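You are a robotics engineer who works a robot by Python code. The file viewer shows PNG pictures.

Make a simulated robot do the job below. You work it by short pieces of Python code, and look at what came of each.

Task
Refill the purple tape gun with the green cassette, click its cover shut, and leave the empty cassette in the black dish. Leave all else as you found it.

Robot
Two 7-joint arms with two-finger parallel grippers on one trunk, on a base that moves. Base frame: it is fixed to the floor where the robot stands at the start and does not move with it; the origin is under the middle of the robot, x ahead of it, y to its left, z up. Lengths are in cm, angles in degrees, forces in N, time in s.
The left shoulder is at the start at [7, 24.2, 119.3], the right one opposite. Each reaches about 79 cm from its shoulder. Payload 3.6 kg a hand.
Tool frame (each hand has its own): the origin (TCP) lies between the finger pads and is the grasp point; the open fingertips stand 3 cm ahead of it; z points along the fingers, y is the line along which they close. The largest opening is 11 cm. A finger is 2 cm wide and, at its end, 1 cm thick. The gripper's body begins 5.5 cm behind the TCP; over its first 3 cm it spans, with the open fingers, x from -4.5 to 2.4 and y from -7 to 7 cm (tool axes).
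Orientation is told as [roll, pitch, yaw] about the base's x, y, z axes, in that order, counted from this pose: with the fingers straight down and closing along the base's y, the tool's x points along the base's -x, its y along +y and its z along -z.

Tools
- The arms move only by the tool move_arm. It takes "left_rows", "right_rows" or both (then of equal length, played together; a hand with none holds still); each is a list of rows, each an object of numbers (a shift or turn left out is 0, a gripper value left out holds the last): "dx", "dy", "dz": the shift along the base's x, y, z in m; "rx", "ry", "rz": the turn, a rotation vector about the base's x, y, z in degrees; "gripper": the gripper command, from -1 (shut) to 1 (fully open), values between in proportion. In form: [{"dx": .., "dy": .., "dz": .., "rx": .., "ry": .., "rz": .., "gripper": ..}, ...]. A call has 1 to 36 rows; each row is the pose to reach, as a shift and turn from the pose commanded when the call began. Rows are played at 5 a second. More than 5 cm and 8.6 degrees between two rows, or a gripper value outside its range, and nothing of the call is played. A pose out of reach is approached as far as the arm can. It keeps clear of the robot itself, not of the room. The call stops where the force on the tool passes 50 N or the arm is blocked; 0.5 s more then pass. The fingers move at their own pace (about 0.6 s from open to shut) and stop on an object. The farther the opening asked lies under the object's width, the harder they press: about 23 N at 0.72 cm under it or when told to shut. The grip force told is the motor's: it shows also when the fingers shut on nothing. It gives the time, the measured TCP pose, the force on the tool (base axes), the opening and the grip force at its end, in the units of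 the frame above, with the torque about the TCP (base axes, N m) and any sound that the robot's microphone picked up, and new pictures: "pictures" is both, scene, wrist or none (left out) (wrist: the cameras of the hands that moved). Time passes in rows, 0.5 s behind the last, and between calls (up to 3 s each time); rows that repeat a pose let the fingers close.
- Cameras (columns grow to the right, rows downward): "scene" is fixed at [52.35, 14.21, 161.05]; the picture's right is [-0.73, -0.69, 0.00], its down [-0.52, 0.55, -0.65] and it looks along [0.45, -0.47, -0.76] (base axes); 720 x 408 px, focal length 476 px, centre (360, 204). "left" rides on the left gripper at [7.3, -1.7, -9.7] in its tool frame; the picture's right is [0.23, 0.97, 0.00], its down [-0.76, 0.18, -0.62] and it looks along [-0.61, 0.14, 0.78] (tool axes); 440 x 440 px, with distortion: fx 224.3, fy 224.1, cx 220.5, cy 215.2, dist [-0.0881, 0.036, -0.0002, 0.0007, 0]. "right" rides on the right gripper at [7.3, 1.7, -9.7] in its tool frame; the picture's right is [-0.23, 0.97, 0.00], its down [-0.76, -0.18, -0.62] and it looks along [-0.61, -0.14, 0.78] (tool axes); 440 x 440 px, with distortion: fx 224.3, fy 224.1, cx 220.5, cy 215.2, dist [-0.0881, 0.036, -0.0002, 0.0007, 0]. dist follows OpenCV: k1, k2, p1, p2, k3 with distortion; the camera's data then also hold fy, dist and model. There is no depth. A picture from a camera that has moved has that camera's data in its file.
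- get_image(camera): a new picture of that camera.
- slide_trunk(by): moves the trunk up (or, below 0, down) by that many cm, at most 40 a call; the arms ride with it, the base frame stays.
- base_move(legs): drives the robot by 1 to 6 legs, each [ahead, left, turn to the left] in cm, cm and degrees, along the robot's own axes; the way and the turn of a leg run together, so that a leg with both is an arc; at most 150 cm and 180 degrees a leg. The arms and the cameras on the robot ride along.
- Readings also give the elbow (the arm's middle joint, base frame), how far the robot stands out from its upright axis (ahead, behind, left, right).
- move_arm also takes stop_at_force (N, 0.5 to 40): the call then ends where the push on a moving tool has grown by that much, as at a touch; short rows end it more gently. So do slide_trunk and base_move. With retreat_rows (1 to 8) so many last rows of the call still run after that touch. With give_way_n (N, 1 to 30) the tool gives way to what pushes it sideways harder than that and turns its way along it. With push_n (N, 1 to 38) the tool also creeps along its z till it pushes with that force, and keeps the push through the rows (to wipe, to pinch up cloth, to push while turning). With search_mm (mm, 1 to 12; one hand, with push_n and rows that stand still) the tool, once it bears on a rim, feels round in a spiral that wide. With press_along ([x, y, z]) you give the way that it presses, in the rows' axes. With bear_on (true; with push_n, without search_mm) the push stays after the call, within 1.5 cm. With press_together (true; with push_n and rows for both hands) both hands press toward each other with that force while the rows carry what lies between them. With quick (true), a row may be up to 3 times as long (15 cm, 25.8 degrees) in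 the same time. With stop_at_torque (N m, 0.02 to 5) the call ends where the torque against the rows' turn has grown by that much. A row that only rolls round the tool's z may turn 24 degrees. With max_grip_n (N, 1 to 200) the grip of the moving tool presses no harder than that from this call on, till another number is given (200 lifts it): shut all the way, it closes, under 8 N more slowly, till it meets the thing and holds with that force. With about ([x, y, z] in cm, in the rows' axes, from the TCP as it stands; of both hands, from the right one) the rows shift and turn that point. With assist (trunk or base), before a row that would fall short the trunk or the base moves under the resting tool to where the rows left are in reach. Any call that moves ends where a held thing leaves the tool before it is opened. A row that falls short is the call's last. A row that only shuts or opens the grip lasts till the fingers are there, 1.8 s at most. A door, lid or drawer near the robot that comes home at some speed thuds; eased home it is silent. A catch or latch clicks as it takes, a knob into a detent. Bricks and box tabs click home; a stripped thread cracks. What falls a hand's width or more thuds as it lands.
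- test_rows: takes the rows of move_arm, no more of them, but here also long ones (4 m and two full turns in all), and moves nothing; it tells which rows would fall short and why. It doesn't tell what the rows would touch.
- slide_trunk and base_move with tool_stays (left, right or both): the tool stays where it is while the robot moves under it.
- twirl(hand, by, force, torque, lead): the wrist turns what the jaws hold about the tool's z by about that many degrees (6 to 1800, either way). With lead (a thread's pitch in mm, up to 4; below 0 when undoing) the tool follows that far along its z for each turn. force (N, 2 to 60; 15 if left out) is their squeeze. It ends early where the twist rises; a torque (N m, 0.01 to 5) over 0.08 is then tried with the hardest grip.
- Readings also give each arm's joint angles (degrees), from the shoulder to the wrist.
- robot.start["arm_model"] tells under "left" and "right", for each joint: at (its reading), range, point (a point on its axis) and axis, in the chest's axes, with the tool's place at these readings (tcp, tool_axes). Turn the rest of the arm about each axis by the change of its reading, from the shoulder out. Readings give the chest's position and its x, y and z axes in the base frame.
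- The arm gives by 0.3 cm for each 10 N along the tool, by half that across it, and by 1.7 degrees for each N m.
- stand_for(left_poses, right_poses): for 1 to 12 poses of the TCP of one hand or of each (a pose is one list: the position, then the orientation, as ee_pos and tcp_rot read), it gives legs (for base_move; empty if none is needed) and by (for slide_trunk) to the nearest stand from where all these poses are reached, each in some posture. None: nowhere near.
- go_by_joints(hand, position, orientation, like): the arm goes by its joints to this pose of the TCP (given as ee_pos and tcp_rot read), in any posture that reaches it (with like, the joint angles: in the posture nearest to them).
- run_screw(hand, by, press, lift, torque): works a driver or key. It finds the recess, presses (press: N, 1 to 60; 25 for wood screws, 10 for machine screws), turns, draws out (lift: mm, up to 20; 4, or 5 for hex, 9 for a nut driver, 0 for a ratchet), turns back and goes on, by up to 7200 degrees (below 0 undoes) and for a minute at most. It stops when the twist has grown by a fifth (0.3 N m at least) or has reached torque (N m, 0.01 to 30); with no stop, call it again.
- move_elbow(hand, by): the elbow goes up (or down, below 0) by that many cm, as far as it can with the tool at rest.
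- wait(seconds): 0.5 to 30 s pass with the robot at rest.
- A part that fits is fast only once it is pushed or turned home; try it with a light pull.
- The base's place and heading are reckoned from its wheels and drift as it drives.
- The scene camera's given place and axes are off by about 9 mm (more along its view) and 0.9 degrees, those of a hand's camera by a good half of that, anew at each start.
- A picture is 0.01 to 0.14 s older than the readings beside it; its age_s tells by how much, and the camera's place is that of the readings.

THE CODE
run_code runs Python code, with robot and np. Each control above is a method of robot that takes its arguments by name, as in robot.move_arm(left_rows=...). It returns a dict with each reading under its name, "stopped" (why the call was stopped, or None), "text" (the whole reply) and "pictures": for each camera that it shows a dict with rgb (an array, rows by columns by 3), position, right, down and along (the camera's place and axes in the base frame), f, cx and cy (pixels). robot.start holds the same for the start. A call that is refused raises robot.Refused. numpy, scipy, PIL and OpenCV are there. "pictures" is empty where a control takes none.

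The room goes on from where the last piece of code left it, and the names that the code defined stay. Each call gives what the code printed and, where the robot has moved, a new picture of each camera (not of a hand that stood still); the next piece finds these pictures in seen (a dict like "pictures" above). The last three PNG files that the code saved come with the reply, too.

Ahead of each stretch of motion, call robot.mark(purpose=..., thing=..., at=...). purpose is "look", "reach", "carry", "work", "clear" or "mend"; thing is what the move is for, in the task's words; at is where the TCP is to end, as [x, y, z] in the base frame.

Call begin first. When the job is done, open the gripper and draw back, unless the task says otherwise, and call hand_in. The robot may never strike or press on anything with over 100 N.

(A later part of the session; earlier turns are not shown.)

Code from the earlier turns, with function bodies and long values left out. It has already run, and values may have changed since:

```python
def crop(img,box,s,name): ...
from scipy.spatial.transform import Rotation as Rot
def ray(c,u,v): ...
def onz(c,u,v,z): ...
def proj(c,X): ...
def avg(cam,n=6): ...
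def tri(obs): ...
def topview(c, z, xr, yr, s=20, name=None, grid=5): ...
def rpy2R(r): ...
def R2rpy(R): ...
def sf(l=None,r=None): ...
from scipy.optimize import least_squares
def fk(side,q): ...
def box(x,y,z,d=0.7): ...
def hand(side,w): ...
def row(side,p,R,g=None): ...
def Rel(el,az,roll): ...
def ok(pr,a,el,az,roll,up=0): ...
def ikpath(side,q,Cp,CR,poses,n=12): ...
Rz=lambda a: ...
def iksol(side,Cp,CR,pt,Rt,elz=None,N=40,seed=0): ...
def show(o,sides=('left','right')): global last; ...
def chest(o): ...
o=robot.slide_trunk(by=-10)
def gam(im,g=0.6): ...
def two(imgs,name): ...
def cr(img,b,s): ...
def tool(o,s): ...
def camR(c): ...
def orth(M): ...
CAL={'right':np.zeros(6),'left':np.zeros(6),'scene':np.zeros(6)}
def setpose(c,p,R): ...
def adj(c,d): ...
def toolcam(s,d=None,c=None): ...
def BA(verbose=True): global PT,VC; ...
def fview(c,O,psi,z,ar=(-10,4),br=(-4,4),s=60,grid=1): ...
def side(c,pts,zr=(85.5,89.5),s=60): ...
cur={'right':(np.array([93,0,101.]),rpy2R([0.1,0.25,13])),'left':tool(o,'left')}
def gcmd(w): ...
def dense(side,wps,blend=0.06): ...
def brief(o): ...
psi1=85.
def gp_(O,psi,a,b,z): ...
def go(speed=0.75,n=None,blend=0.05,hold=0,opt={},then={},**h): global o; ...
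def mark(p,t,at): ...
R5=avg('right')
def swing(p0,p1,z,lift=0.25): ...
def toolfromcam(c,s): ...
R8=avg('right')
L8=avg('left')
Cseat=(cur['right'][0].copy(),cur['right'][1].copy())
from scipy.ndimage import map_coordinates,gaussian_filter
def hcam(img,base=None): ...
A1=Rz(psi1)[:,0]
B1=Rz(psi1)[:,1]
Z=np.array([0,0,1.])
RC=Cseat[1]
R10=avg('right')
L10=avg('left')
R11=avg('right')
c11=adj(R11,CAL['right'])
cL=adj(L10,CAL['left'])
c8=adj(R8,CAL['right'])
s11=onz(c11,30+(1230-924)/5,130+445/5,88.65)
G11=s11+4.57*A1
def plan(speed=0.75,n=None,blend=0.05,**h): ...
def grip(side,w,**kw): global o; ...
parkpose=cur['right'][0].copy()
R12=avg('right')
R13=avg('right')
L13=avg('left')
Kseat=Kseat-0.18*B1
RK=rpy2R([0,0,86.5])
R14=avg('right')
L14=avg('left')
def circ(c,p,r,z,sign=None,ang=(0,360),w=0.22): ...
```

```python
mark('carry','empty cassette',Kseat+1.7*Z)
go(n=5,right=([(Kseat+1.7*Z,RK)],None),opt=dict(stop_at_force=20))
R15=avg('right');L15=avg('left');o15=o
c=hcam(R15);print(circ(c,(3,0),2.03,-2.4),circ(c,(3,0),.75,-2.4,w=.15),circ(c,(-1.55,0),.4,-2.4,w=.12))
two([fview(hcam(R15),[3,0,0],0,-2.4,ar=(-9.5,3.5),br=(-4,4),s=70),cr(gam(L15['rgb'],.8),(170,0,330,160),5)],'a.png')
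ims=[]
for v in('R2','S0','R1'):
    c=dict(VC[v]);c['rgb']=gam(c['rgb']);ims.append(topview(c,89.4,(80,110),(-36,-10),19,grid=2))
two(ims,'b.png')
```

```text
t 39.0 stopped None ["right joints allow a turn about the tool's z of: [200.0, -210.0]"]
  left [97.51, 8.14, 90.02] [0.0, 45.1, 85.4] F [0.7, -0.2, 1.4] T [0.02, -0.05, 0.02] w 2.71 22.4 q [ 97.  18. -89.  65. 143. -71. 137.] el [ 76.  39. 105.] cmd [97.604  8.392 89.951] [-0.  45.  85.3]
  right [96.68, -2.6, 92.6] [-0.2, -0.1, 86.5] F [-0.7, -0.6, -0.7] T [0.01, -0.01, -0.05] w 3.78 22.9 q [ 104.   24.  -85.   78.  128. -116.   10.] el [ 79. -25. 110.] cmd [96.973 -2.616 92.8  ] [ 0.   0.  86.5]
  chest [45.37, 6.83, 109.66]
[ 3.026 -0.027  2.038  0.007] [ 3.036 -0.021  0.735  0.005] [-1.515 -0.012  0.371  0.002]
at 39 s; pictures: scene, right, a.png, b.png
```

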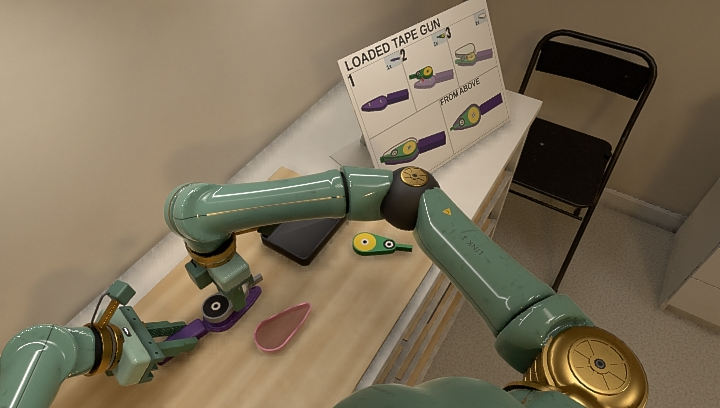

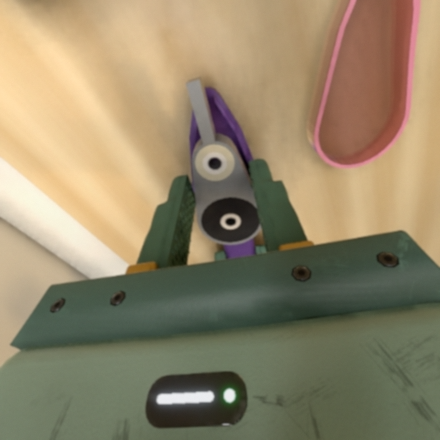

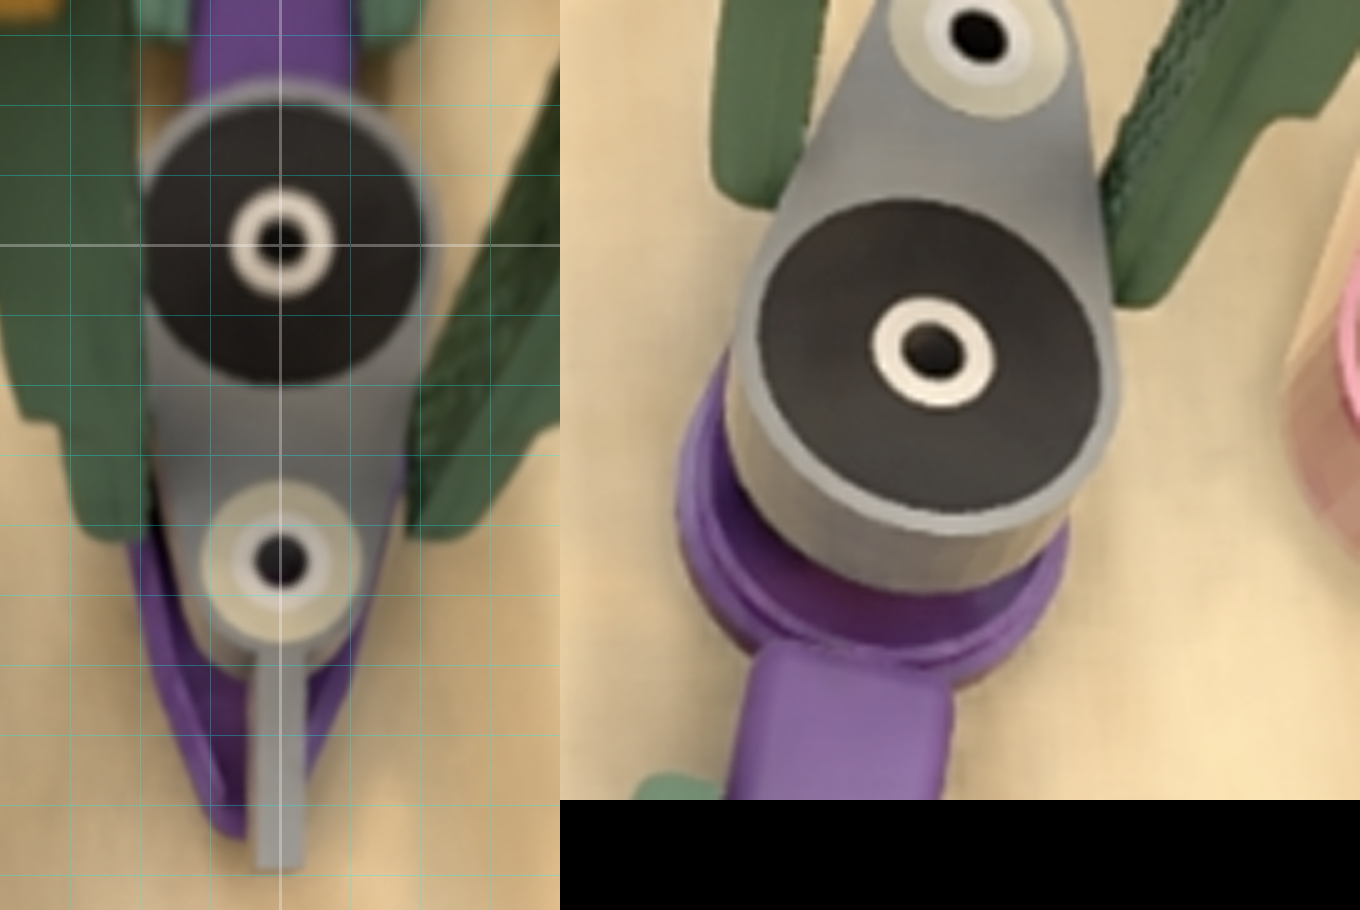

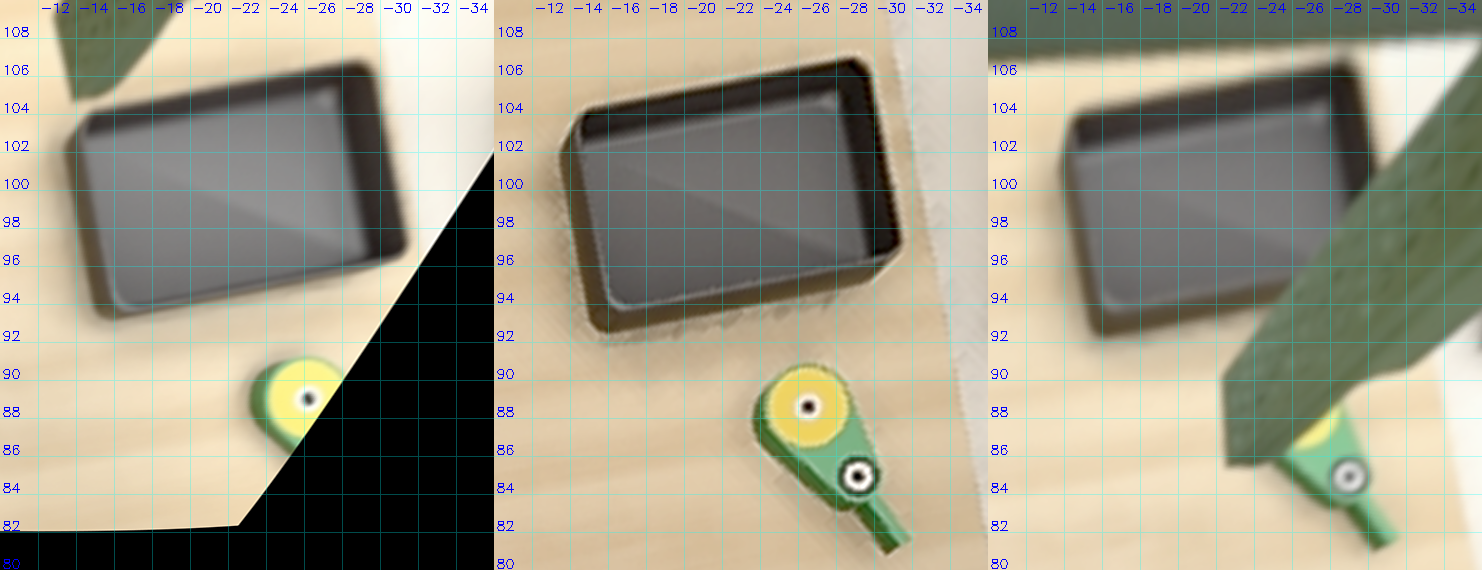

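```python
Dp=np.array([100.3,-22.4,90.85]);RD=rpy2R([0,0,96])
H=dict(right=([(Kseat+4.3*Z,RK),(Dp+4.5*Z,RD),(Dp+0.8*Z,RD)],None))
print(robot.test_rows(**plan(n=15,blend=.035,**H))['text'])
mark('carry','empty cassette',Dp)
go(n=15,blend=.035,**H)
L16=avg('left')
go(n=6,right=([(Dp-0.4*Z,RD)],None),opt=dict(stop_at_force=3))
R16=avg('right');o16=o
two([cr(gam(L16['rgb'],.8),(170,0,330,160),5)],'a.png')
```

```text
every row is in reach
t 42.3 stopped None ["right joints allow a turn about the tool's z of: [220.0, -170.0]"]
  left [97.51, 8.12, 90.02] [0.1, 45.1, 85.4] F [0.4, -0.5, 1.1] T [0.03, -0.06, -0.01] w 2.71 23.7 q [ 97.  18. -89.  65. 143. -71. 137.] el [ 76.  39. 105.] cmd [97.604  8.392 89.951] [-0.  45.  85.3]
  right [100.05, -22.47, 91.65] [0.1, -0.1, 95.8] F [0.7, -0.6, 0.0] T [-0.01, 0.0, 0.01] w 3.78 23.2 q [  98.   43.  -77.   73.  125. -120.  -22.] el [ 74. -35. 107.] cmd [100.3  -22.4   91.65] [ 0.  0. 96.]
  chest [45.37, 6.81, 109.66]
t 44.1 stopped stopped in row 6 (right hand): the force on the tool changed by as much as was asked; the commanded pose now lies on the row's line, as far along as the tool got ["right joints allow a turn about the tool's z of: [210.0, -170.0]", "stopped in row 6 (right hand): the force on the tool changed by as much as was asked; the commanded pose now lies on the row's line, as far along as the tool got"]
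  left [97.51, 8.13, 90.02] [0.1, 45.1, 85.4] F [-0.1, 0.9, 0.7] T [0.03, 0.0, -0.03] w 2.71 23.5 q [ 97.  18. -89.  65. 143. -71. 137.] el [ 76.  39. 105.] cmd [97.604  8.392 89.951] [-0.  45.  85.3]
  right [100.2, -22.53, 90.86] [0.1, -0.1, 95.8] F [-0.1, 0.2, -0.5] T [-0.01, -0.05, 0.02] w 3.78 22.8 q [  98.   43.  -77.   73.  124. -119.  -23.] el [ 74. -35. 107.] cmd [100.2  -22.53  90.86] [ 0.1 -0.1 95.8]
  chest [45.37, 6.82, 109.66]
at 44 s; pictures: scene, right, a.png
```

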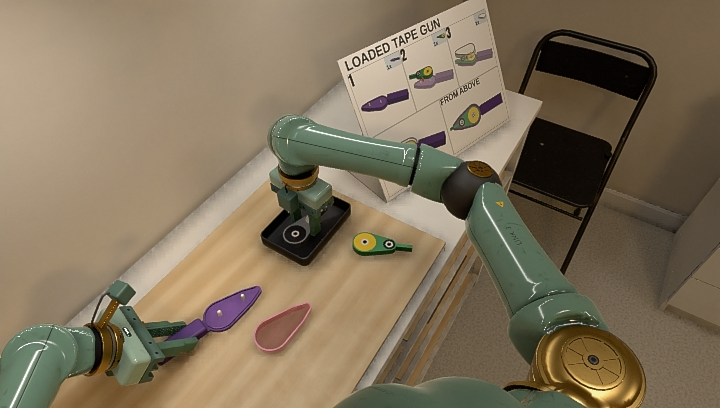

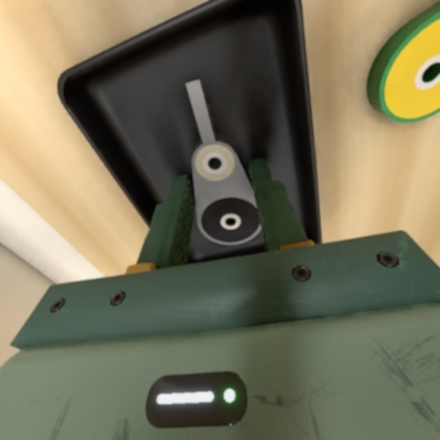

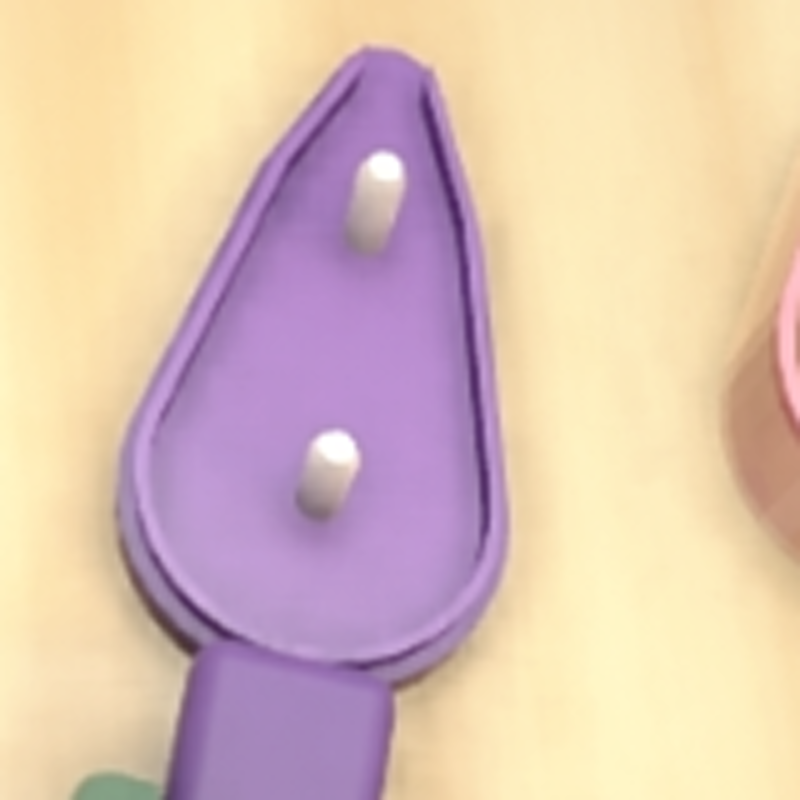

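```python
mark('clear','empty cassette',cur['right'][0])
grip('right',5.6)
gh=np.array([89.15,-27.05,88.15]);gps=36.
Gpre=gp_(gh,gps,-3.03,0,92.4);RG=rpy2R([0,0,gps]);p=cur['right'][0]
H=dict(right=([(p+4.0*Z,RD),(Gpre+2.0*Z,RG),(Gpre,RG)],lambda u:5.6 if u<.25 else 6.0))
print(robot.test_rows(**plan(speed=.8,blend=.03,**H))['text'])
mark('reach','green cassette',Gpre)
go(speed=.8,blend=.03,**H)
R17=avg('right');o17=o
zz=88.15-92.35
two([fview(hcam(R17),[3,0,0],0,zz,ar=(-9.5,3.5),br=(-4,4),s=70)],'a.png')
```

```text
t 44.8 stopped None ['left_mean force: [-0.19, 0.02, 0.84]', 'right_mean force: [0.1, -0.25, 0.16]', "right joints allow a turn about the tool's z of: [210.0, -170.0]"]
  left [97.51, 8.13, 90.02] [0.1, 45.1, 85.4] F [0.4, 0.6, 0.8] T [0.07, -0.02, -0.02] w 2.71 22.9 q [ 97.  18. -89.  65. 143. -71. 137.] el [ 76.  39. 105.] cmd [97.604  8.392 89.951] [-0.  45.  85.3]
  right [100.16, -22.55, 90.82] [0.1, -0.1, 95.8] F [-0.5, 0.3, 0.5] T [-0.01, 0.01, 0.0] w 5.6 0.0 q [  98.   43.  -77.   73.  124. -119.  -23.] el [ 74. -35. 107.] cmd [100.2  -22.53  90.86] [ 0.1 -0.1 95.8]
  chest [45.37, 6.81, 109.66]
every row is in reach
t 48.0 stopped None ["right joints allow a turn about the tool's z of: [130.0, -240.0]"]
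  left [97.5, 8.12, 90.02] [0.1, 45.1, 85.4] F [-0.3, -0.6, 0.1] T [0.02, 0.01, -0.01] w 2.71 22.9 q [ 97.  18. -89.  65. 143. -71. 137.] el [ 76.  40. 105.] cmd [97.604  8.392 89.951] [-0.  45.  85.3]
  right [86.69, -28.73, 92.25] [-0.3, 0.0, 36.0] F [-1.6, 0.8, 1.1] T [-0.01, -0.02, 0.01] w 6.01 0.1 q [ 106.   71.  -89.  109.  129. -114.   42.] el [ 63. -45. 110.] cmd [ 86.699 -28.831  92.4  ] [ 0.  0. 36.]
  chest [45.36, 6.81, 109.66]
at 48 s; pictures: scene, right, a.png
```

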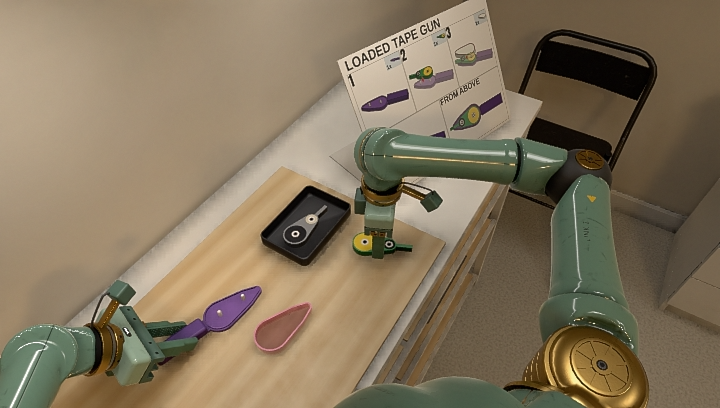

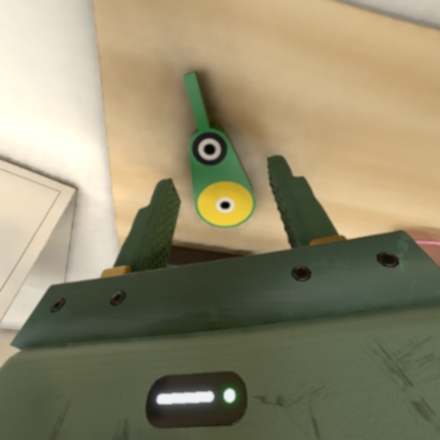

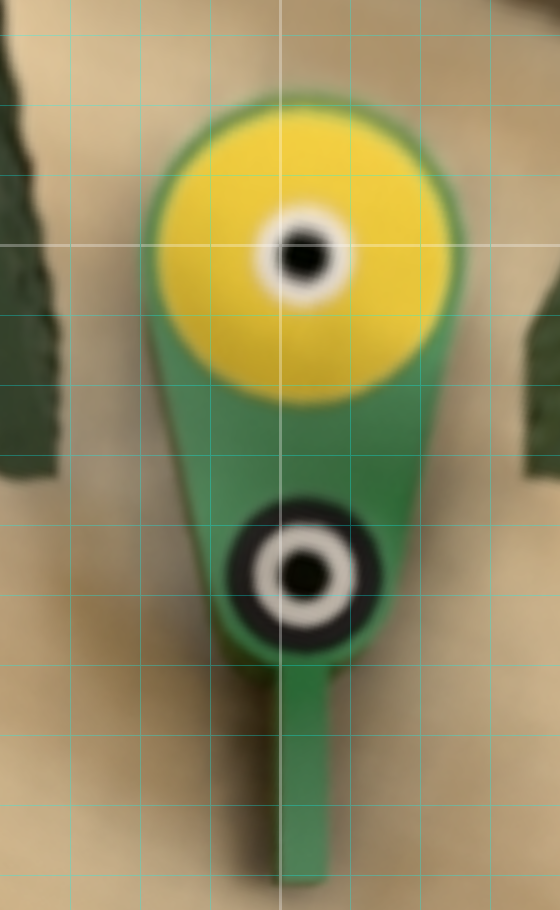

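```python
c=hcam(R17);b=circ(c,(2.85,-.33),.37,zz,w=.15);s_=circ(c,(-1.7,-.33),.37,zz,w=.15);print(b,s_,np.linalg.norm(b[:2]-s_[:2]))
Gg=cur['right'][0]+Rz(gps)@[b[0]-3.03,(b[1]+s_[1])/2+0.02,-1.8]
mark('reach','green cassette',Gg)
go(n=4,hold=1,right=([(Gg,rpy2R([0.15,0,gps]))],None),then={'right':0})
R18=avg('right');o18=o
def hubs(r,z=-2.4,a0=0,b0=0):
    c=hcam(r);b=circ(c,(3.03+a0,b0),.37,z,w=.2);s_=circ(c,(-1.52+a0,b0),.37,z,w=.2)
    print('hubs',b,s_,np.linalg.norm(b[:2]-s_[:2]),np.degrees(np.arctan2(b[1]-s_[1],b[0]-s_[0])));return b,s_
hubs(R15);hubs(R18)
two([fview(hcam(r),[3,0,0],0,-2.4,ar=(-9.5,3.5),br=(-4,4),s=70) for r in(R15,R18)],'a.png')
```

```text
[ 2.844 -0.335  0.341  0.003] [-1.721 -0.343  0.36   0.002] 4.564725536438991
t 50.1 stopped None ['left_mean force: [0.13, 0.04, 0.53]', 'right_mean force: [-0.16, 0.06, 0.29]', "right joints allow a turn about the tool's z of: [140.0, -220.0]"]
  left [97.5, 8.12, 90.02] [0.1, 45.1, 85.4] F [-1.0, 0.1, 0.8] T [0.03, -0.04, -0.01] w 2.71 22.8 q [ 97.  18. -89.  65. 143. -71. 137.] el [ 76.  39. 106.] cmd [97.604  8.392 89.951] [-0.  45.  85.3]
  right [86.52, -28.95, 90.62] [-0.2, 0.1, 36.0] F [-0.2, -0.1, 0.3] T [-0.01, 0.01, 0.04] w 3.74 22.7 q [ 104.   72.  -89.  109.  126. -111.   40.] el [ 63. -45. 109.] cmd [ 86.736 -29.198  90.6  ] [ 0.15  0.   36.  ]
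  chest [45.36, 6.81, 109.66]
hubs [ 3.04  -0.021  0.346  0.004] [-1.515 -0.012  0.371  0.002] 4.554982100874359 -0.11193120641426732
hubs [ 3.056 -0.013  0.341  0.006] [-1.481 -0.004  0.363  0.002] 4.5370688560395385 -0.11335468363260656
at 50 s; pictures: scene, right, a.png
```

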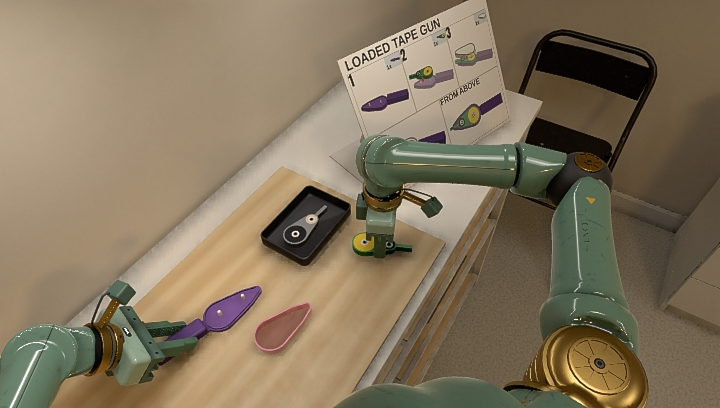

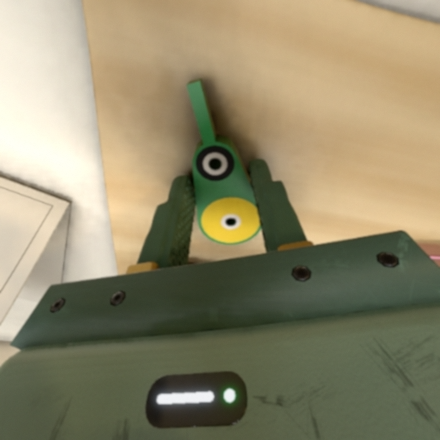

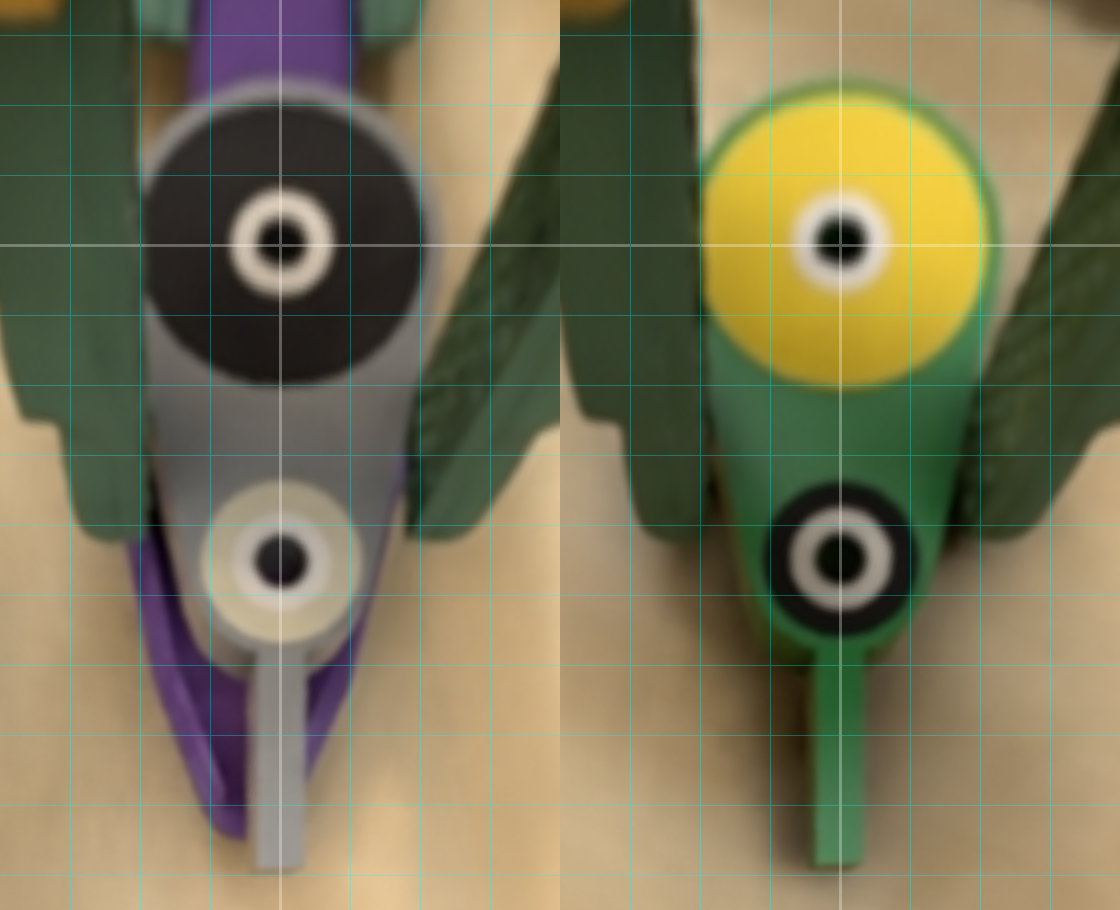

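```python
Kt=Kseat+[-0.13,-0.08,0];RKt=rpy2R([0.1,-0.1,86.4])
p=cur['right'][0]
mark('carry','green cassette',Kt)
go(speed=.7,blend=.03,right=([(p+4.4*Z,cur['right'][1]),(Kt+4.0*Z,RKt),(Kt+1.7*Z,RKt)],None))
R19=avg('right');L19=avg('left');o19=o
hubs(R19)
def Lh(r,z,small=True):
    c=dict(cL);c['rgb']=r['rgb'];g=np.array([96.89,0.35])
    b=circ(c,g,.37,z,w=.25);s_=circ(c,b[:2]+[-.26,-4.6],.37,z,w=.2)
    M=Rz(86.5)[:2,:2].T
    print('Lh',M@(b[:2]-g),M@(s_[:2]-g),b[2:],s_[2:],np.linalg.norm(b[:2]-s_[:2]))
Lh(L13,88.65);Lh(L14,88.75);Lh(L15,90.35);Lh(L19,90.35)
two([cr(gam(r['rgb'],.8),(180,0,310,150),5) for r in(L15,L19)],'a.png')
two([fview(hcam(r),[3,0,0],0,-5.0,ar=(-9.5,7),br=(-4,4),s=60) for r in(R15,R19)],'b.png')
```

```text
t 53.4 stopped None ["right joints allow a turn about the tool's z of: [200.0, -210.0]"]
  left [97.51, 8.14, 90.02] [0.1, 45.1, 85.4] F [0.5, -0.8, 0.5] T [0.04, -0.05, -0.01] w 2.71 22.6 q [ 97.  18. -89.  65. 143. -71. 137.] el [ 76.  39. 106.] cmd [97.604  8.392 89.951] [-0.  45.  85.3]
  right [96.7, -2.68, 92.84] [-0.4, -0.2, 86.6] F [-0.1, 0.1, -0.5] T [-0.02, -0.02, -0.02] w 3.74 23.4 q [ 102.   23.  -82.   78.  127. -119.   12.] el [ 79. -26. 108.] cmd [96.843 -2.696 92.8  ] [ 0.1 -0.1 86.4]
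  chest [45.37, 6.83, 109.66]
hubs [ 3.059 -0.011  0.342  0.005] [-1.477 -0.004  0.367  0.002] 4.536106736097126 -0.09320273744662896
Lh [ 0.035 -0.018] [-4.609 -0.006] [0.314 0.007] [0.369 0.011] 4.64361862199832
Lh [ 0.121 -0.076] [-4.613  0.006] [0.553 0.023] [0.391 0.008] 4.734735618389348
Lh [ 0.011 -0.034] [-4.641 -0.049] [0.393 0.003] [0.419 0.026] 4.651949636576718
Lh [ 0.22  -0.133] [-4.291 -0.14 ] [0.386 0.003] [0.382 0.004] 4.510776829739853
at 53 s; pictures: scene, right, a.png, b.png
```

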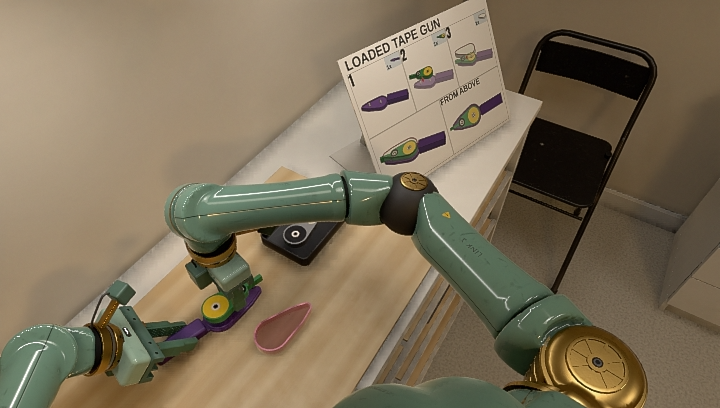

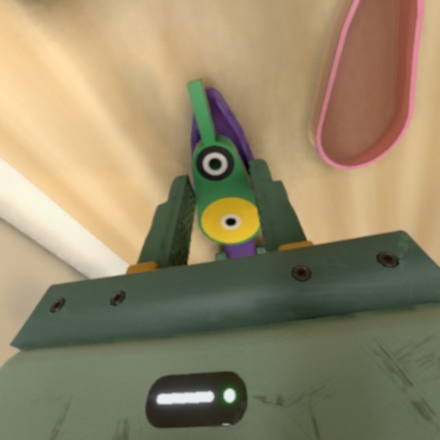

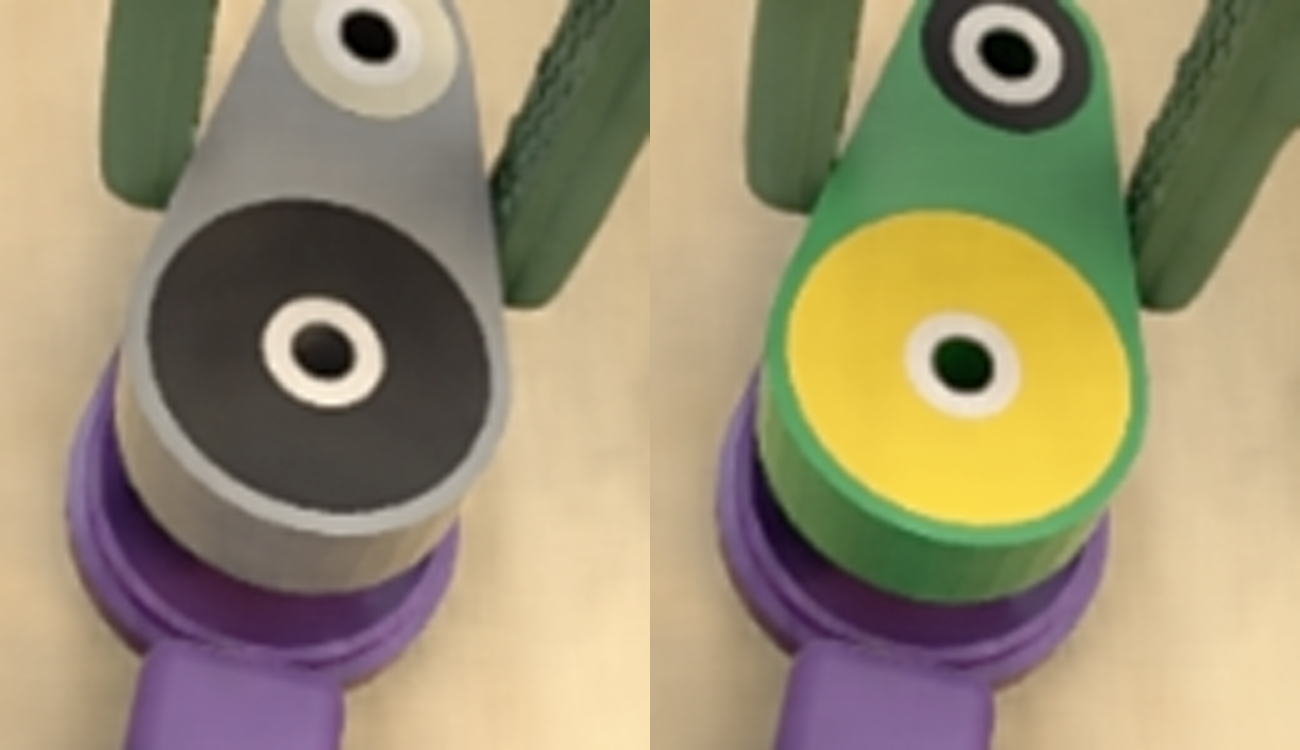

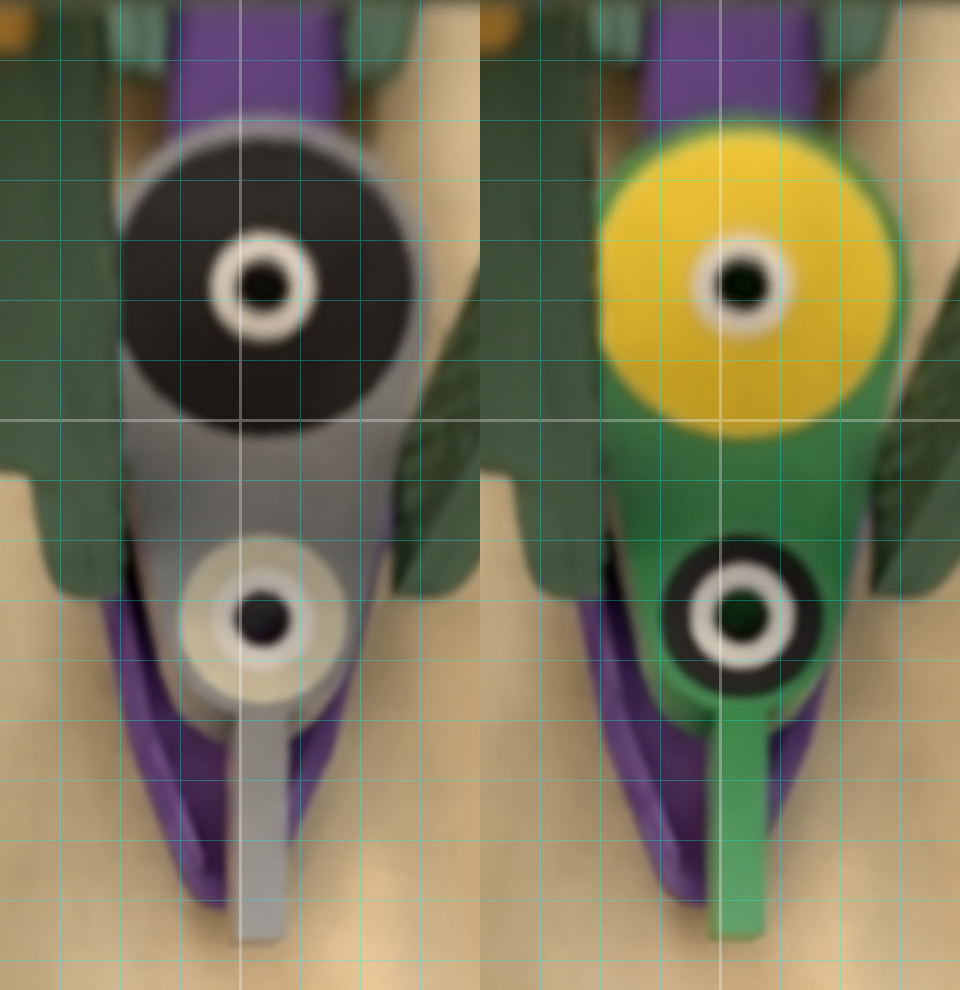

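```python
A2=Rz(86.5)[:,0];B2=Rz(86.5)[:,1]
Kt2=Kt-0.11*A2+0.11*B2
mark('carry','green cassette',Kt2)
go(n=9,blend=.02,right=([(Kt2+1.5*Z,RKt),(Kt2-0.3*Z,RKt)],None),opt=dict(stop_at_force=7))
R20=avg('right');L20=avg('left');o20=o
hubs(R20);Lh(L20,88.65)
two([cr(gam(r['rgb'],.8),(180,0,310,150),5) for r in(L13,L20)],'a.png')
```

```text
t 55.8 stopped stopped in row 9 (right hand): the force on the tool changed by as much as was asked; the commanded pose now lies on the row's line, as far along as the tool got ["right joints allow a turn about the tool's z of: [200.0, -200.0]", "stopped in row 9 (right hand): the force on the tool changed by as much as was asked; the commanded pose now lies on the row's line, as far along as the tool got"]
  left [97.53, 8.14, 90.02] [0.0, 45.1, 85.5] F [-0.7, 0.0, 1.9] T [-0.02, -0.05, -0.02] w 2.71 23.1 q [ 97.  18. -89.  65. 143. -71. 137.] el [ 76.  40. 105.] cmd [97.604  8.392 89.951] [-0.  45.  85.3]
  right [96.75, -2.64, 91.18] [-0.3, -0.2, 86.6] F [-0.2, -0.8, 2.0] T [0.03, -0.03, -0.02] w 3.75 23.1 q [ 100.   24.  -82.   79.  125. -118.   11.] el [ 79. -25. 108.] cmd [96.75 -2.64 91.18] [-0.3 -0.2 86.6]
  chest [45.34, 6.82, 109.66]
hubs [ 3.018 -0.013  0.312  0.005] [-1.538  0.034  0.333  0.005] 4.556535229026573 -0.5850530523187099
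Lh [ 0.056 -0.031] [-4.564 -0.006] [0.313 0.006] [0.359 0.014] 4.620256344693368
at 56 s; pictures: scene, right, a.png
```

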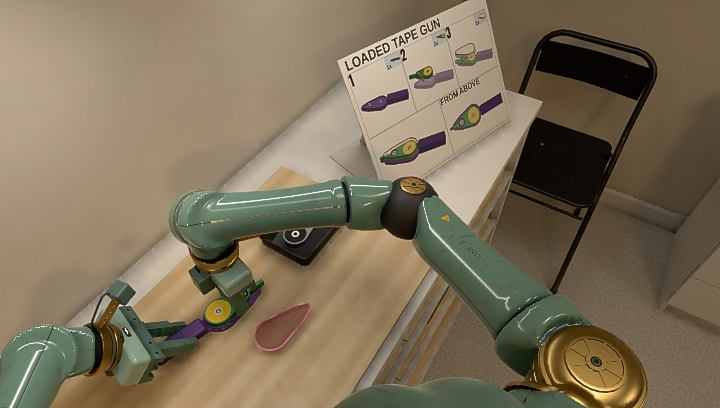

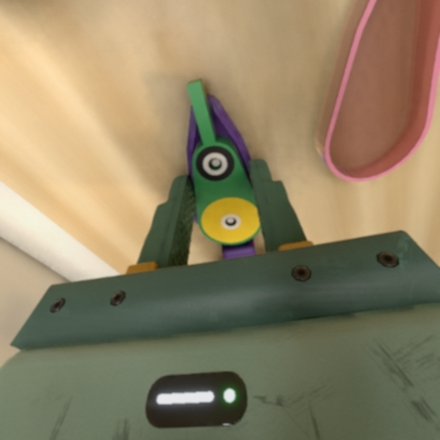

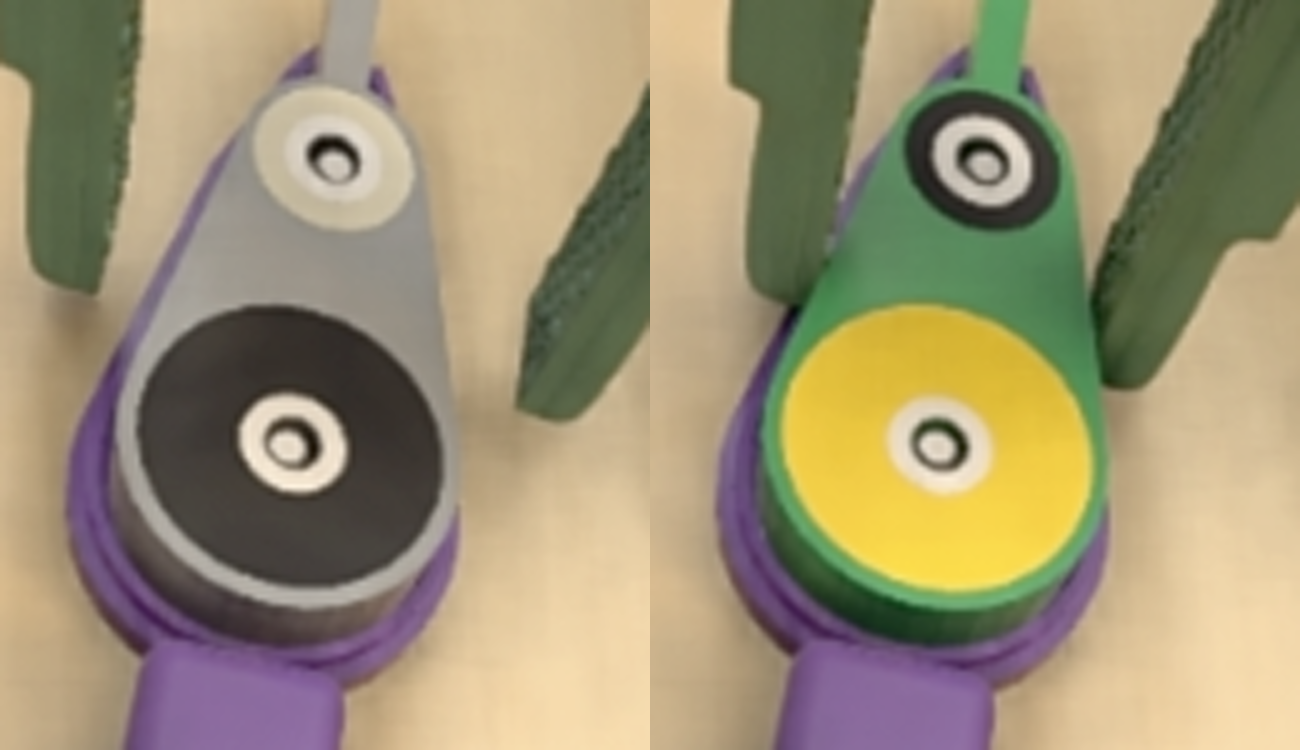

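```python
def pink(img):
    f=img.astype(float);return np.clip(f[...,0]+f[...,2]-2*f[...,1],0,None)*(f[...,0]/255)**2
def outline():
    h=[(2.7*np.cos(t),2.7*np.sin(t)) for t in np.radians(np.arange(0,103,6))]
    h+=list(np.linspace((-.9,2.57),(-4.8,1.7),10))+list(np.linspace((-5.3,1.55),(-7.2,.72),7))+[(-7.15+.66*np.cos(t),.66*np.sin(t)) for t in np.radians([125,145,165])]
    h=np.array(h);P_=np.vstack([h,h[:0:-1]*[1,-1]]);T=np.roll(P_,-1,0)-np.roll(P_,1,0);N=np.c_[T[:,1],-T[:,0]];return P_,N/np.linalg.norm(N,axis=1)[:,None]
OP,ON=outline()
def ridge(c,P3,N3,w=.35):
    t=np.linspace(-w,w,57);W=P3[:,None]+N3[:,None]*t[None,:,None];uv=proj(c,W.reshape(-1,3))-.5
    I=map_coordinates(pink(c['rgb']),[uv[:,1],uv[:,0]],order=1).reshape(len(P3),-1)
    m=I.max(1);g=np.clip(I-.75*m[:,None],0,None)+1e-9;ok=(m>20)&(I[:,0]<.75*m)&(I[:,-1]<.75*m)
    return (g*t).sum(1)/g.sum(1),ok
def rimfit(c,x,z,w=.4):
    x=np.array(x,float)
    for it in range(5):
        R=Rz(x[2]);P3=np.c_[OP,0*OP[:,0]]@R.T;N3=np.c_[ON,0*OP[:,0]]@R.T
        d,ok=ridge(c,P3+[x[0],x[1],z],N3,w)
        J=np.c_[N3[:,:2],np.radians(P3[:,0]*N3[:,1]-P3[:,1]*N3[:,0]),((P3-P3.mean(0))*N3).sum(1)][ok]
        s=least_squares(lambda v:J@v-d[ok],np.zeros(4),loss='soft_l1',f_scale=.02);x+=s.x[:3]
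    return np.r_[x,s.x[3],ok.sum(),np.median(abs(s.fun))]
x=rimfit(hcam(R8),[.45,0,0],-1.9);print(x)
R=Rz(x[2]);d,ok=ridge(hcam(R8),np.c_[OP,0*OP[:,0]]@R.T+[x[0],x[1],-1.9],np.c_[ON,0*OP[:,0]]@R.T);d[~ok]=0;d=(d+np.r_[d[0],d[:0:-1]])/2;OP=OP+ON*d[:,None]
for r in(R5,R8,R11,R12):print(rimfit(hcam(r),[.45,0,0],-1.9))
c=hcam(R8);print('hubs R8',circ(c,(.5,0),.73,-2.4,w=.2),circ(c,(-4.05,0),.37,-2.4,w=.12))
xc=rimfit(adj(R12,CAL['right']),[87.3,-3.05,85.5],88.62);print('cover world R12',xc)
print('cover world R20',rimfit(adj(R20,CAL['right']),xc[:3],88.62))
mark('clear','green cassette',cur['right'][0])
grip('right',6.0)
Pg=gp_([xc[0],xc[1],0],xc[2],-3.2,0,90.6);RP=rpy2R([-0.1,-0.1,xc[2]]);p=cur['right'][0]
mark('reach','cover of the purple tape gun',Pg)
go(n=13,blend=.04,right=([(p+2.6*Z,cur['right'][1]),(Pg+3.0*Z,RP),(Pg,RP)],7.4))
R21=avg('right');L21=avg('left');o21=o
print(rimfit(hcam(R21),[3.2,0,0],-1.98));Lh(L21,88.65)
two([fview(hcam(R21),[3.2,0,0],0,-1.98,ar=(-9.5,3.5),br=(-4.5,4.5),s=70),cr(gam(L21['rgb'],.8),(180,0,310,150),5)],'a.png')
```

```text
[ 0.476  0.015  0.599  0.001 65.     0.012]
[ 0.471  0.019  0.588 -0.    61.     0.004]
[ 0.476  0.015  0.585  0.    65.     0.004]
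[ 0.433  0.014  1.313 -0.002 58.     0.007]
[ 0.34  -0.002  1.399 -0.013 68.     0.009]
hubs R8 [ 0.571 -0.001  0.724  0.003] [-3.999 -0.054  0.315  0.003]
cover world R12 [87.284 -3.155 86.001  0.005 68.     0.009]
cover world R20 [87.418 -2.978 85.874 -0.001 56.     0.009]
t 56.5 stopped None ['left_mean force: [-0.58, -0.06, 1.82]', 'right_mean force: [-0.37, 0.19, 0.75]', "right joints allow a turn about the tool's z of: [200.0, -200.0]"]
  left [97.54, 8.14, 90.02] [0.0, 45.1, 85.4] F [-0.9, -0.4, 2.7] T [0.02, -0.01, 0.06] w 2.71 22.9 q [ 97.  18. -89.  65. 143. -71. 137.] el [ 76.  40. 105.] cmd [97.604  8.392 89.951] [-0.  45.  85.3]
  right [96.7, -2.65, 91.14] [-0.1, -0.2, 86.5] F [1.1, 0.0, -0.1] T [-0.03, 0.03, 0.02] w 5.98 0.1 q [ 100.   24.  -82.   79.  125. -118.   11.] el [ 79. -26. 107.] cmd [96.75 -2.64 91.18] [-0.3 -0.2 86.6]
  chest [45.35, 6.82, 109.66]
t 59.6 stopped None ["right joints allow a turn about the tool's z of: [180.0, -220.0]"]
  left [97.55, 8.16, 90.02] [0.0, 45.1, 85.4] F [-0.8, -0.6, 2.7] T [-0.03, -0.03, 0.05] w 2.71 23.6 q [ 97.  18. -89.  65. 143. -71. 137.] el [ 76.  40. 105.] cmd [97.604  8.392 89.951] [-0.  45.  85.3]
  right [87.1, -6.28, 90.47] [0.0, 0.0, 85.9] F [0.2, 0.0, 0.1] T [0.0, 0.02, 0.02] w 7.36 0.0 q [ 101.   38.  -86.  108.  126. -114.   25.] el [ 76. -33. 108.] cmd [87.061 -6.348 90.6  ] [-0.1   -0.1   86.001]
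  chest [45.35, 6.82, 109.66]
[ 3.134 -0.03   0.191 -0.004 75.     0.009]
Lh [ 0.049 -0.04 ] [-4.528  0.01 ] [0.312 0.007] [0.318 0.01 ] 4.57704339552176
at 60 s; pictures: scene, right, a.png
```

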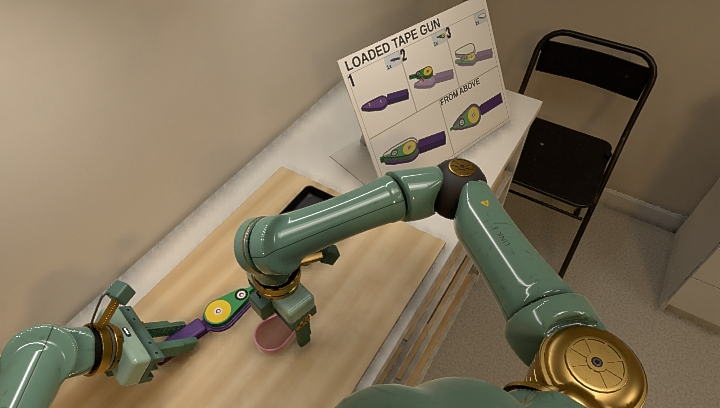

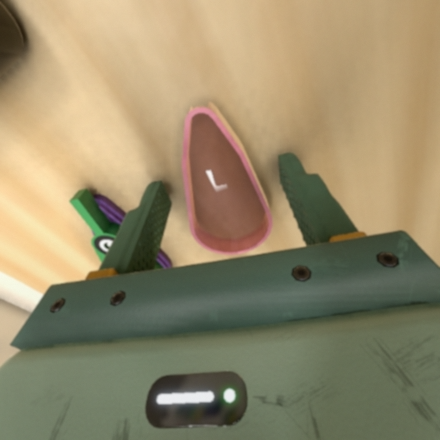

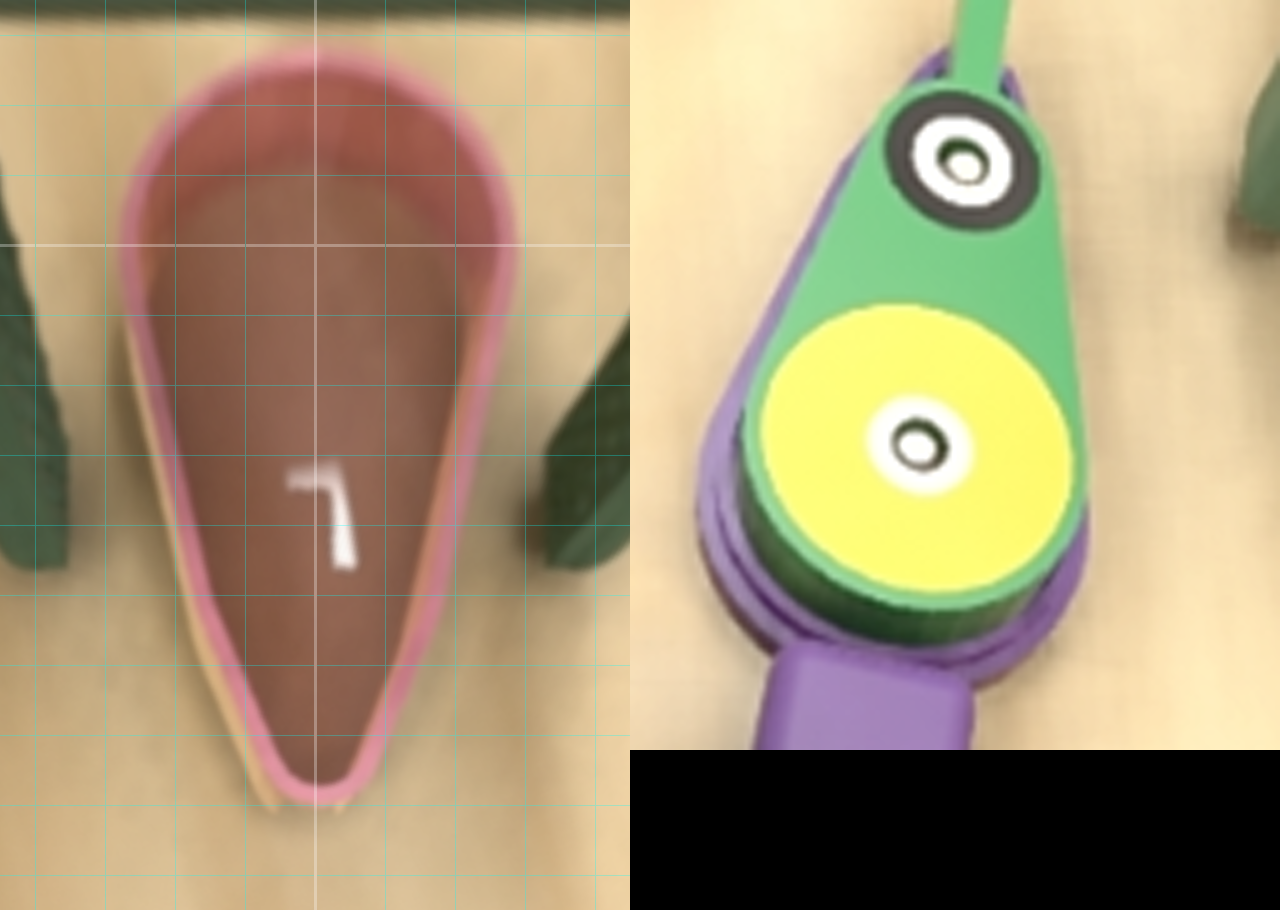

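```python
grip('right',0)
R22=avg('right');xh=rimfit(hcam(R22),[3.2,0,0],-2.02);print(xh)
def Lc(r): c=dict(cL);c['rgb']=r['rgb'];return c
xref=rimfit(Lc(L8),[96.89,.3,86.5],89.15);print('ref',xref)
Ct=np.array([96.72,-2.64,91.17])-(xh[0]+0.09-3.08)*A2-xh[1]*B2;RCt=rpy2R([-0.2,-0.15,86.5-xh[2]])
p=cur['right'][0]
mark('carry','cover of the purple tape gun',Ct)
go(n=13,blend=.04,right=([(p+3.4*Z,cur['right'][1]),(Ct+3.0*Z,RCt),(Ct+1.7*Z,RCt)],None))
R23=avg('right');L23=avg('left');o23=o
print(rimfit(hcam(R23),xh[:3],-2.02))
for z in(90.75,90.85,90.95):print(z,rimfit(Lc(L23),xref[:3],z))
two([fview(hcam(R23),[3.2,0,0],0,-4.2,ar=(-9.5,5.5),br=(-4.5,4.5),s=60),cr(gam(L23['rgb'],.8),(180,0,310,150),6)],'a.png')
```

```text
t 60.9 stopped None ['left_mean force: [-0.07, -0.03, 2.38]', 'right_mean force: [-0.02, -0.04, 0.49]', "right joints allow a turn about the tool's z of: [180.0, -220.0]"]
  left [97.55, 8.16, 90.02] [0.0, 45.1, 85.4] F [0.0, -0.3, 2.2] T [-0.05, -0.04, -0.02] w 2.71 22.6 q [ 97.  18. -89.  65. 143. -71. 137.] el [ 76.  40. 105.] cmd [97.604  8.392 89.951] [-0.  45.  85.3]
  right [87.03, -6.38, 90.59] [0.1, 0.0, 85.9] F [0.0, 0.2, 0.5] T [0.02, 0.04, 0.02] w 4.82 22.9 q [ 101.   38.  -86.  108.  127. -114.   25.] el [ 76. -33. 108.] cmd [87.061 -6.348 90.6  ] [-0.1   -0.1   86.001]
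  chest [45.35, 6.82, 109.66]
[ 3.231  0.018  0.323 -0.002 60.     0.01 ]
ref [96.947  0.445 85.307  0.003 59.     0.01 ]
t 63.8 stopped None ["right joints allow a turn about the tool's z of: [200.0, -210.0]"]
  left [97.55, 8.15, 90.02] [0.0, 45.1, 85.5] F [-0.2, -0.5, 2.7] T [0.0, -0.01, 0.0] w 2.71 22.6 q [ 97.  18. -89.  65. 143. -71. 137.] el [ 76.  40. 106.] cmd [97.604  8.392 89.951] [-0.  45.  85.3]
  right [96.81, -2.93, 92.95] [0.1, 0.1, 85.9] F [0.7, 0.5, 0.2] T [0.01, 0.02, -0.03] w 4.82 23.0 q [ 102.   24.  -82.   78.  128. -120.   12.] el [ 79. -25. 109.] cmd [96.723 -2.882 92.87 ] [-0.2   -0.15  86.177]
  chest [45.38, 6.75, 109.59]
[ 3.261  0.015  0.215  0.003 68.     0.008]
90.75 [96.932  0.333 85.551  0.015 50.     0.014]
90.85 [96.956  0.439 85.691  0.006 49.     0.014]
90.95 [96.978  0.546 85.971 -0.003 49.     0.013]
at 64 s; pictures: scene, right, a.png
```

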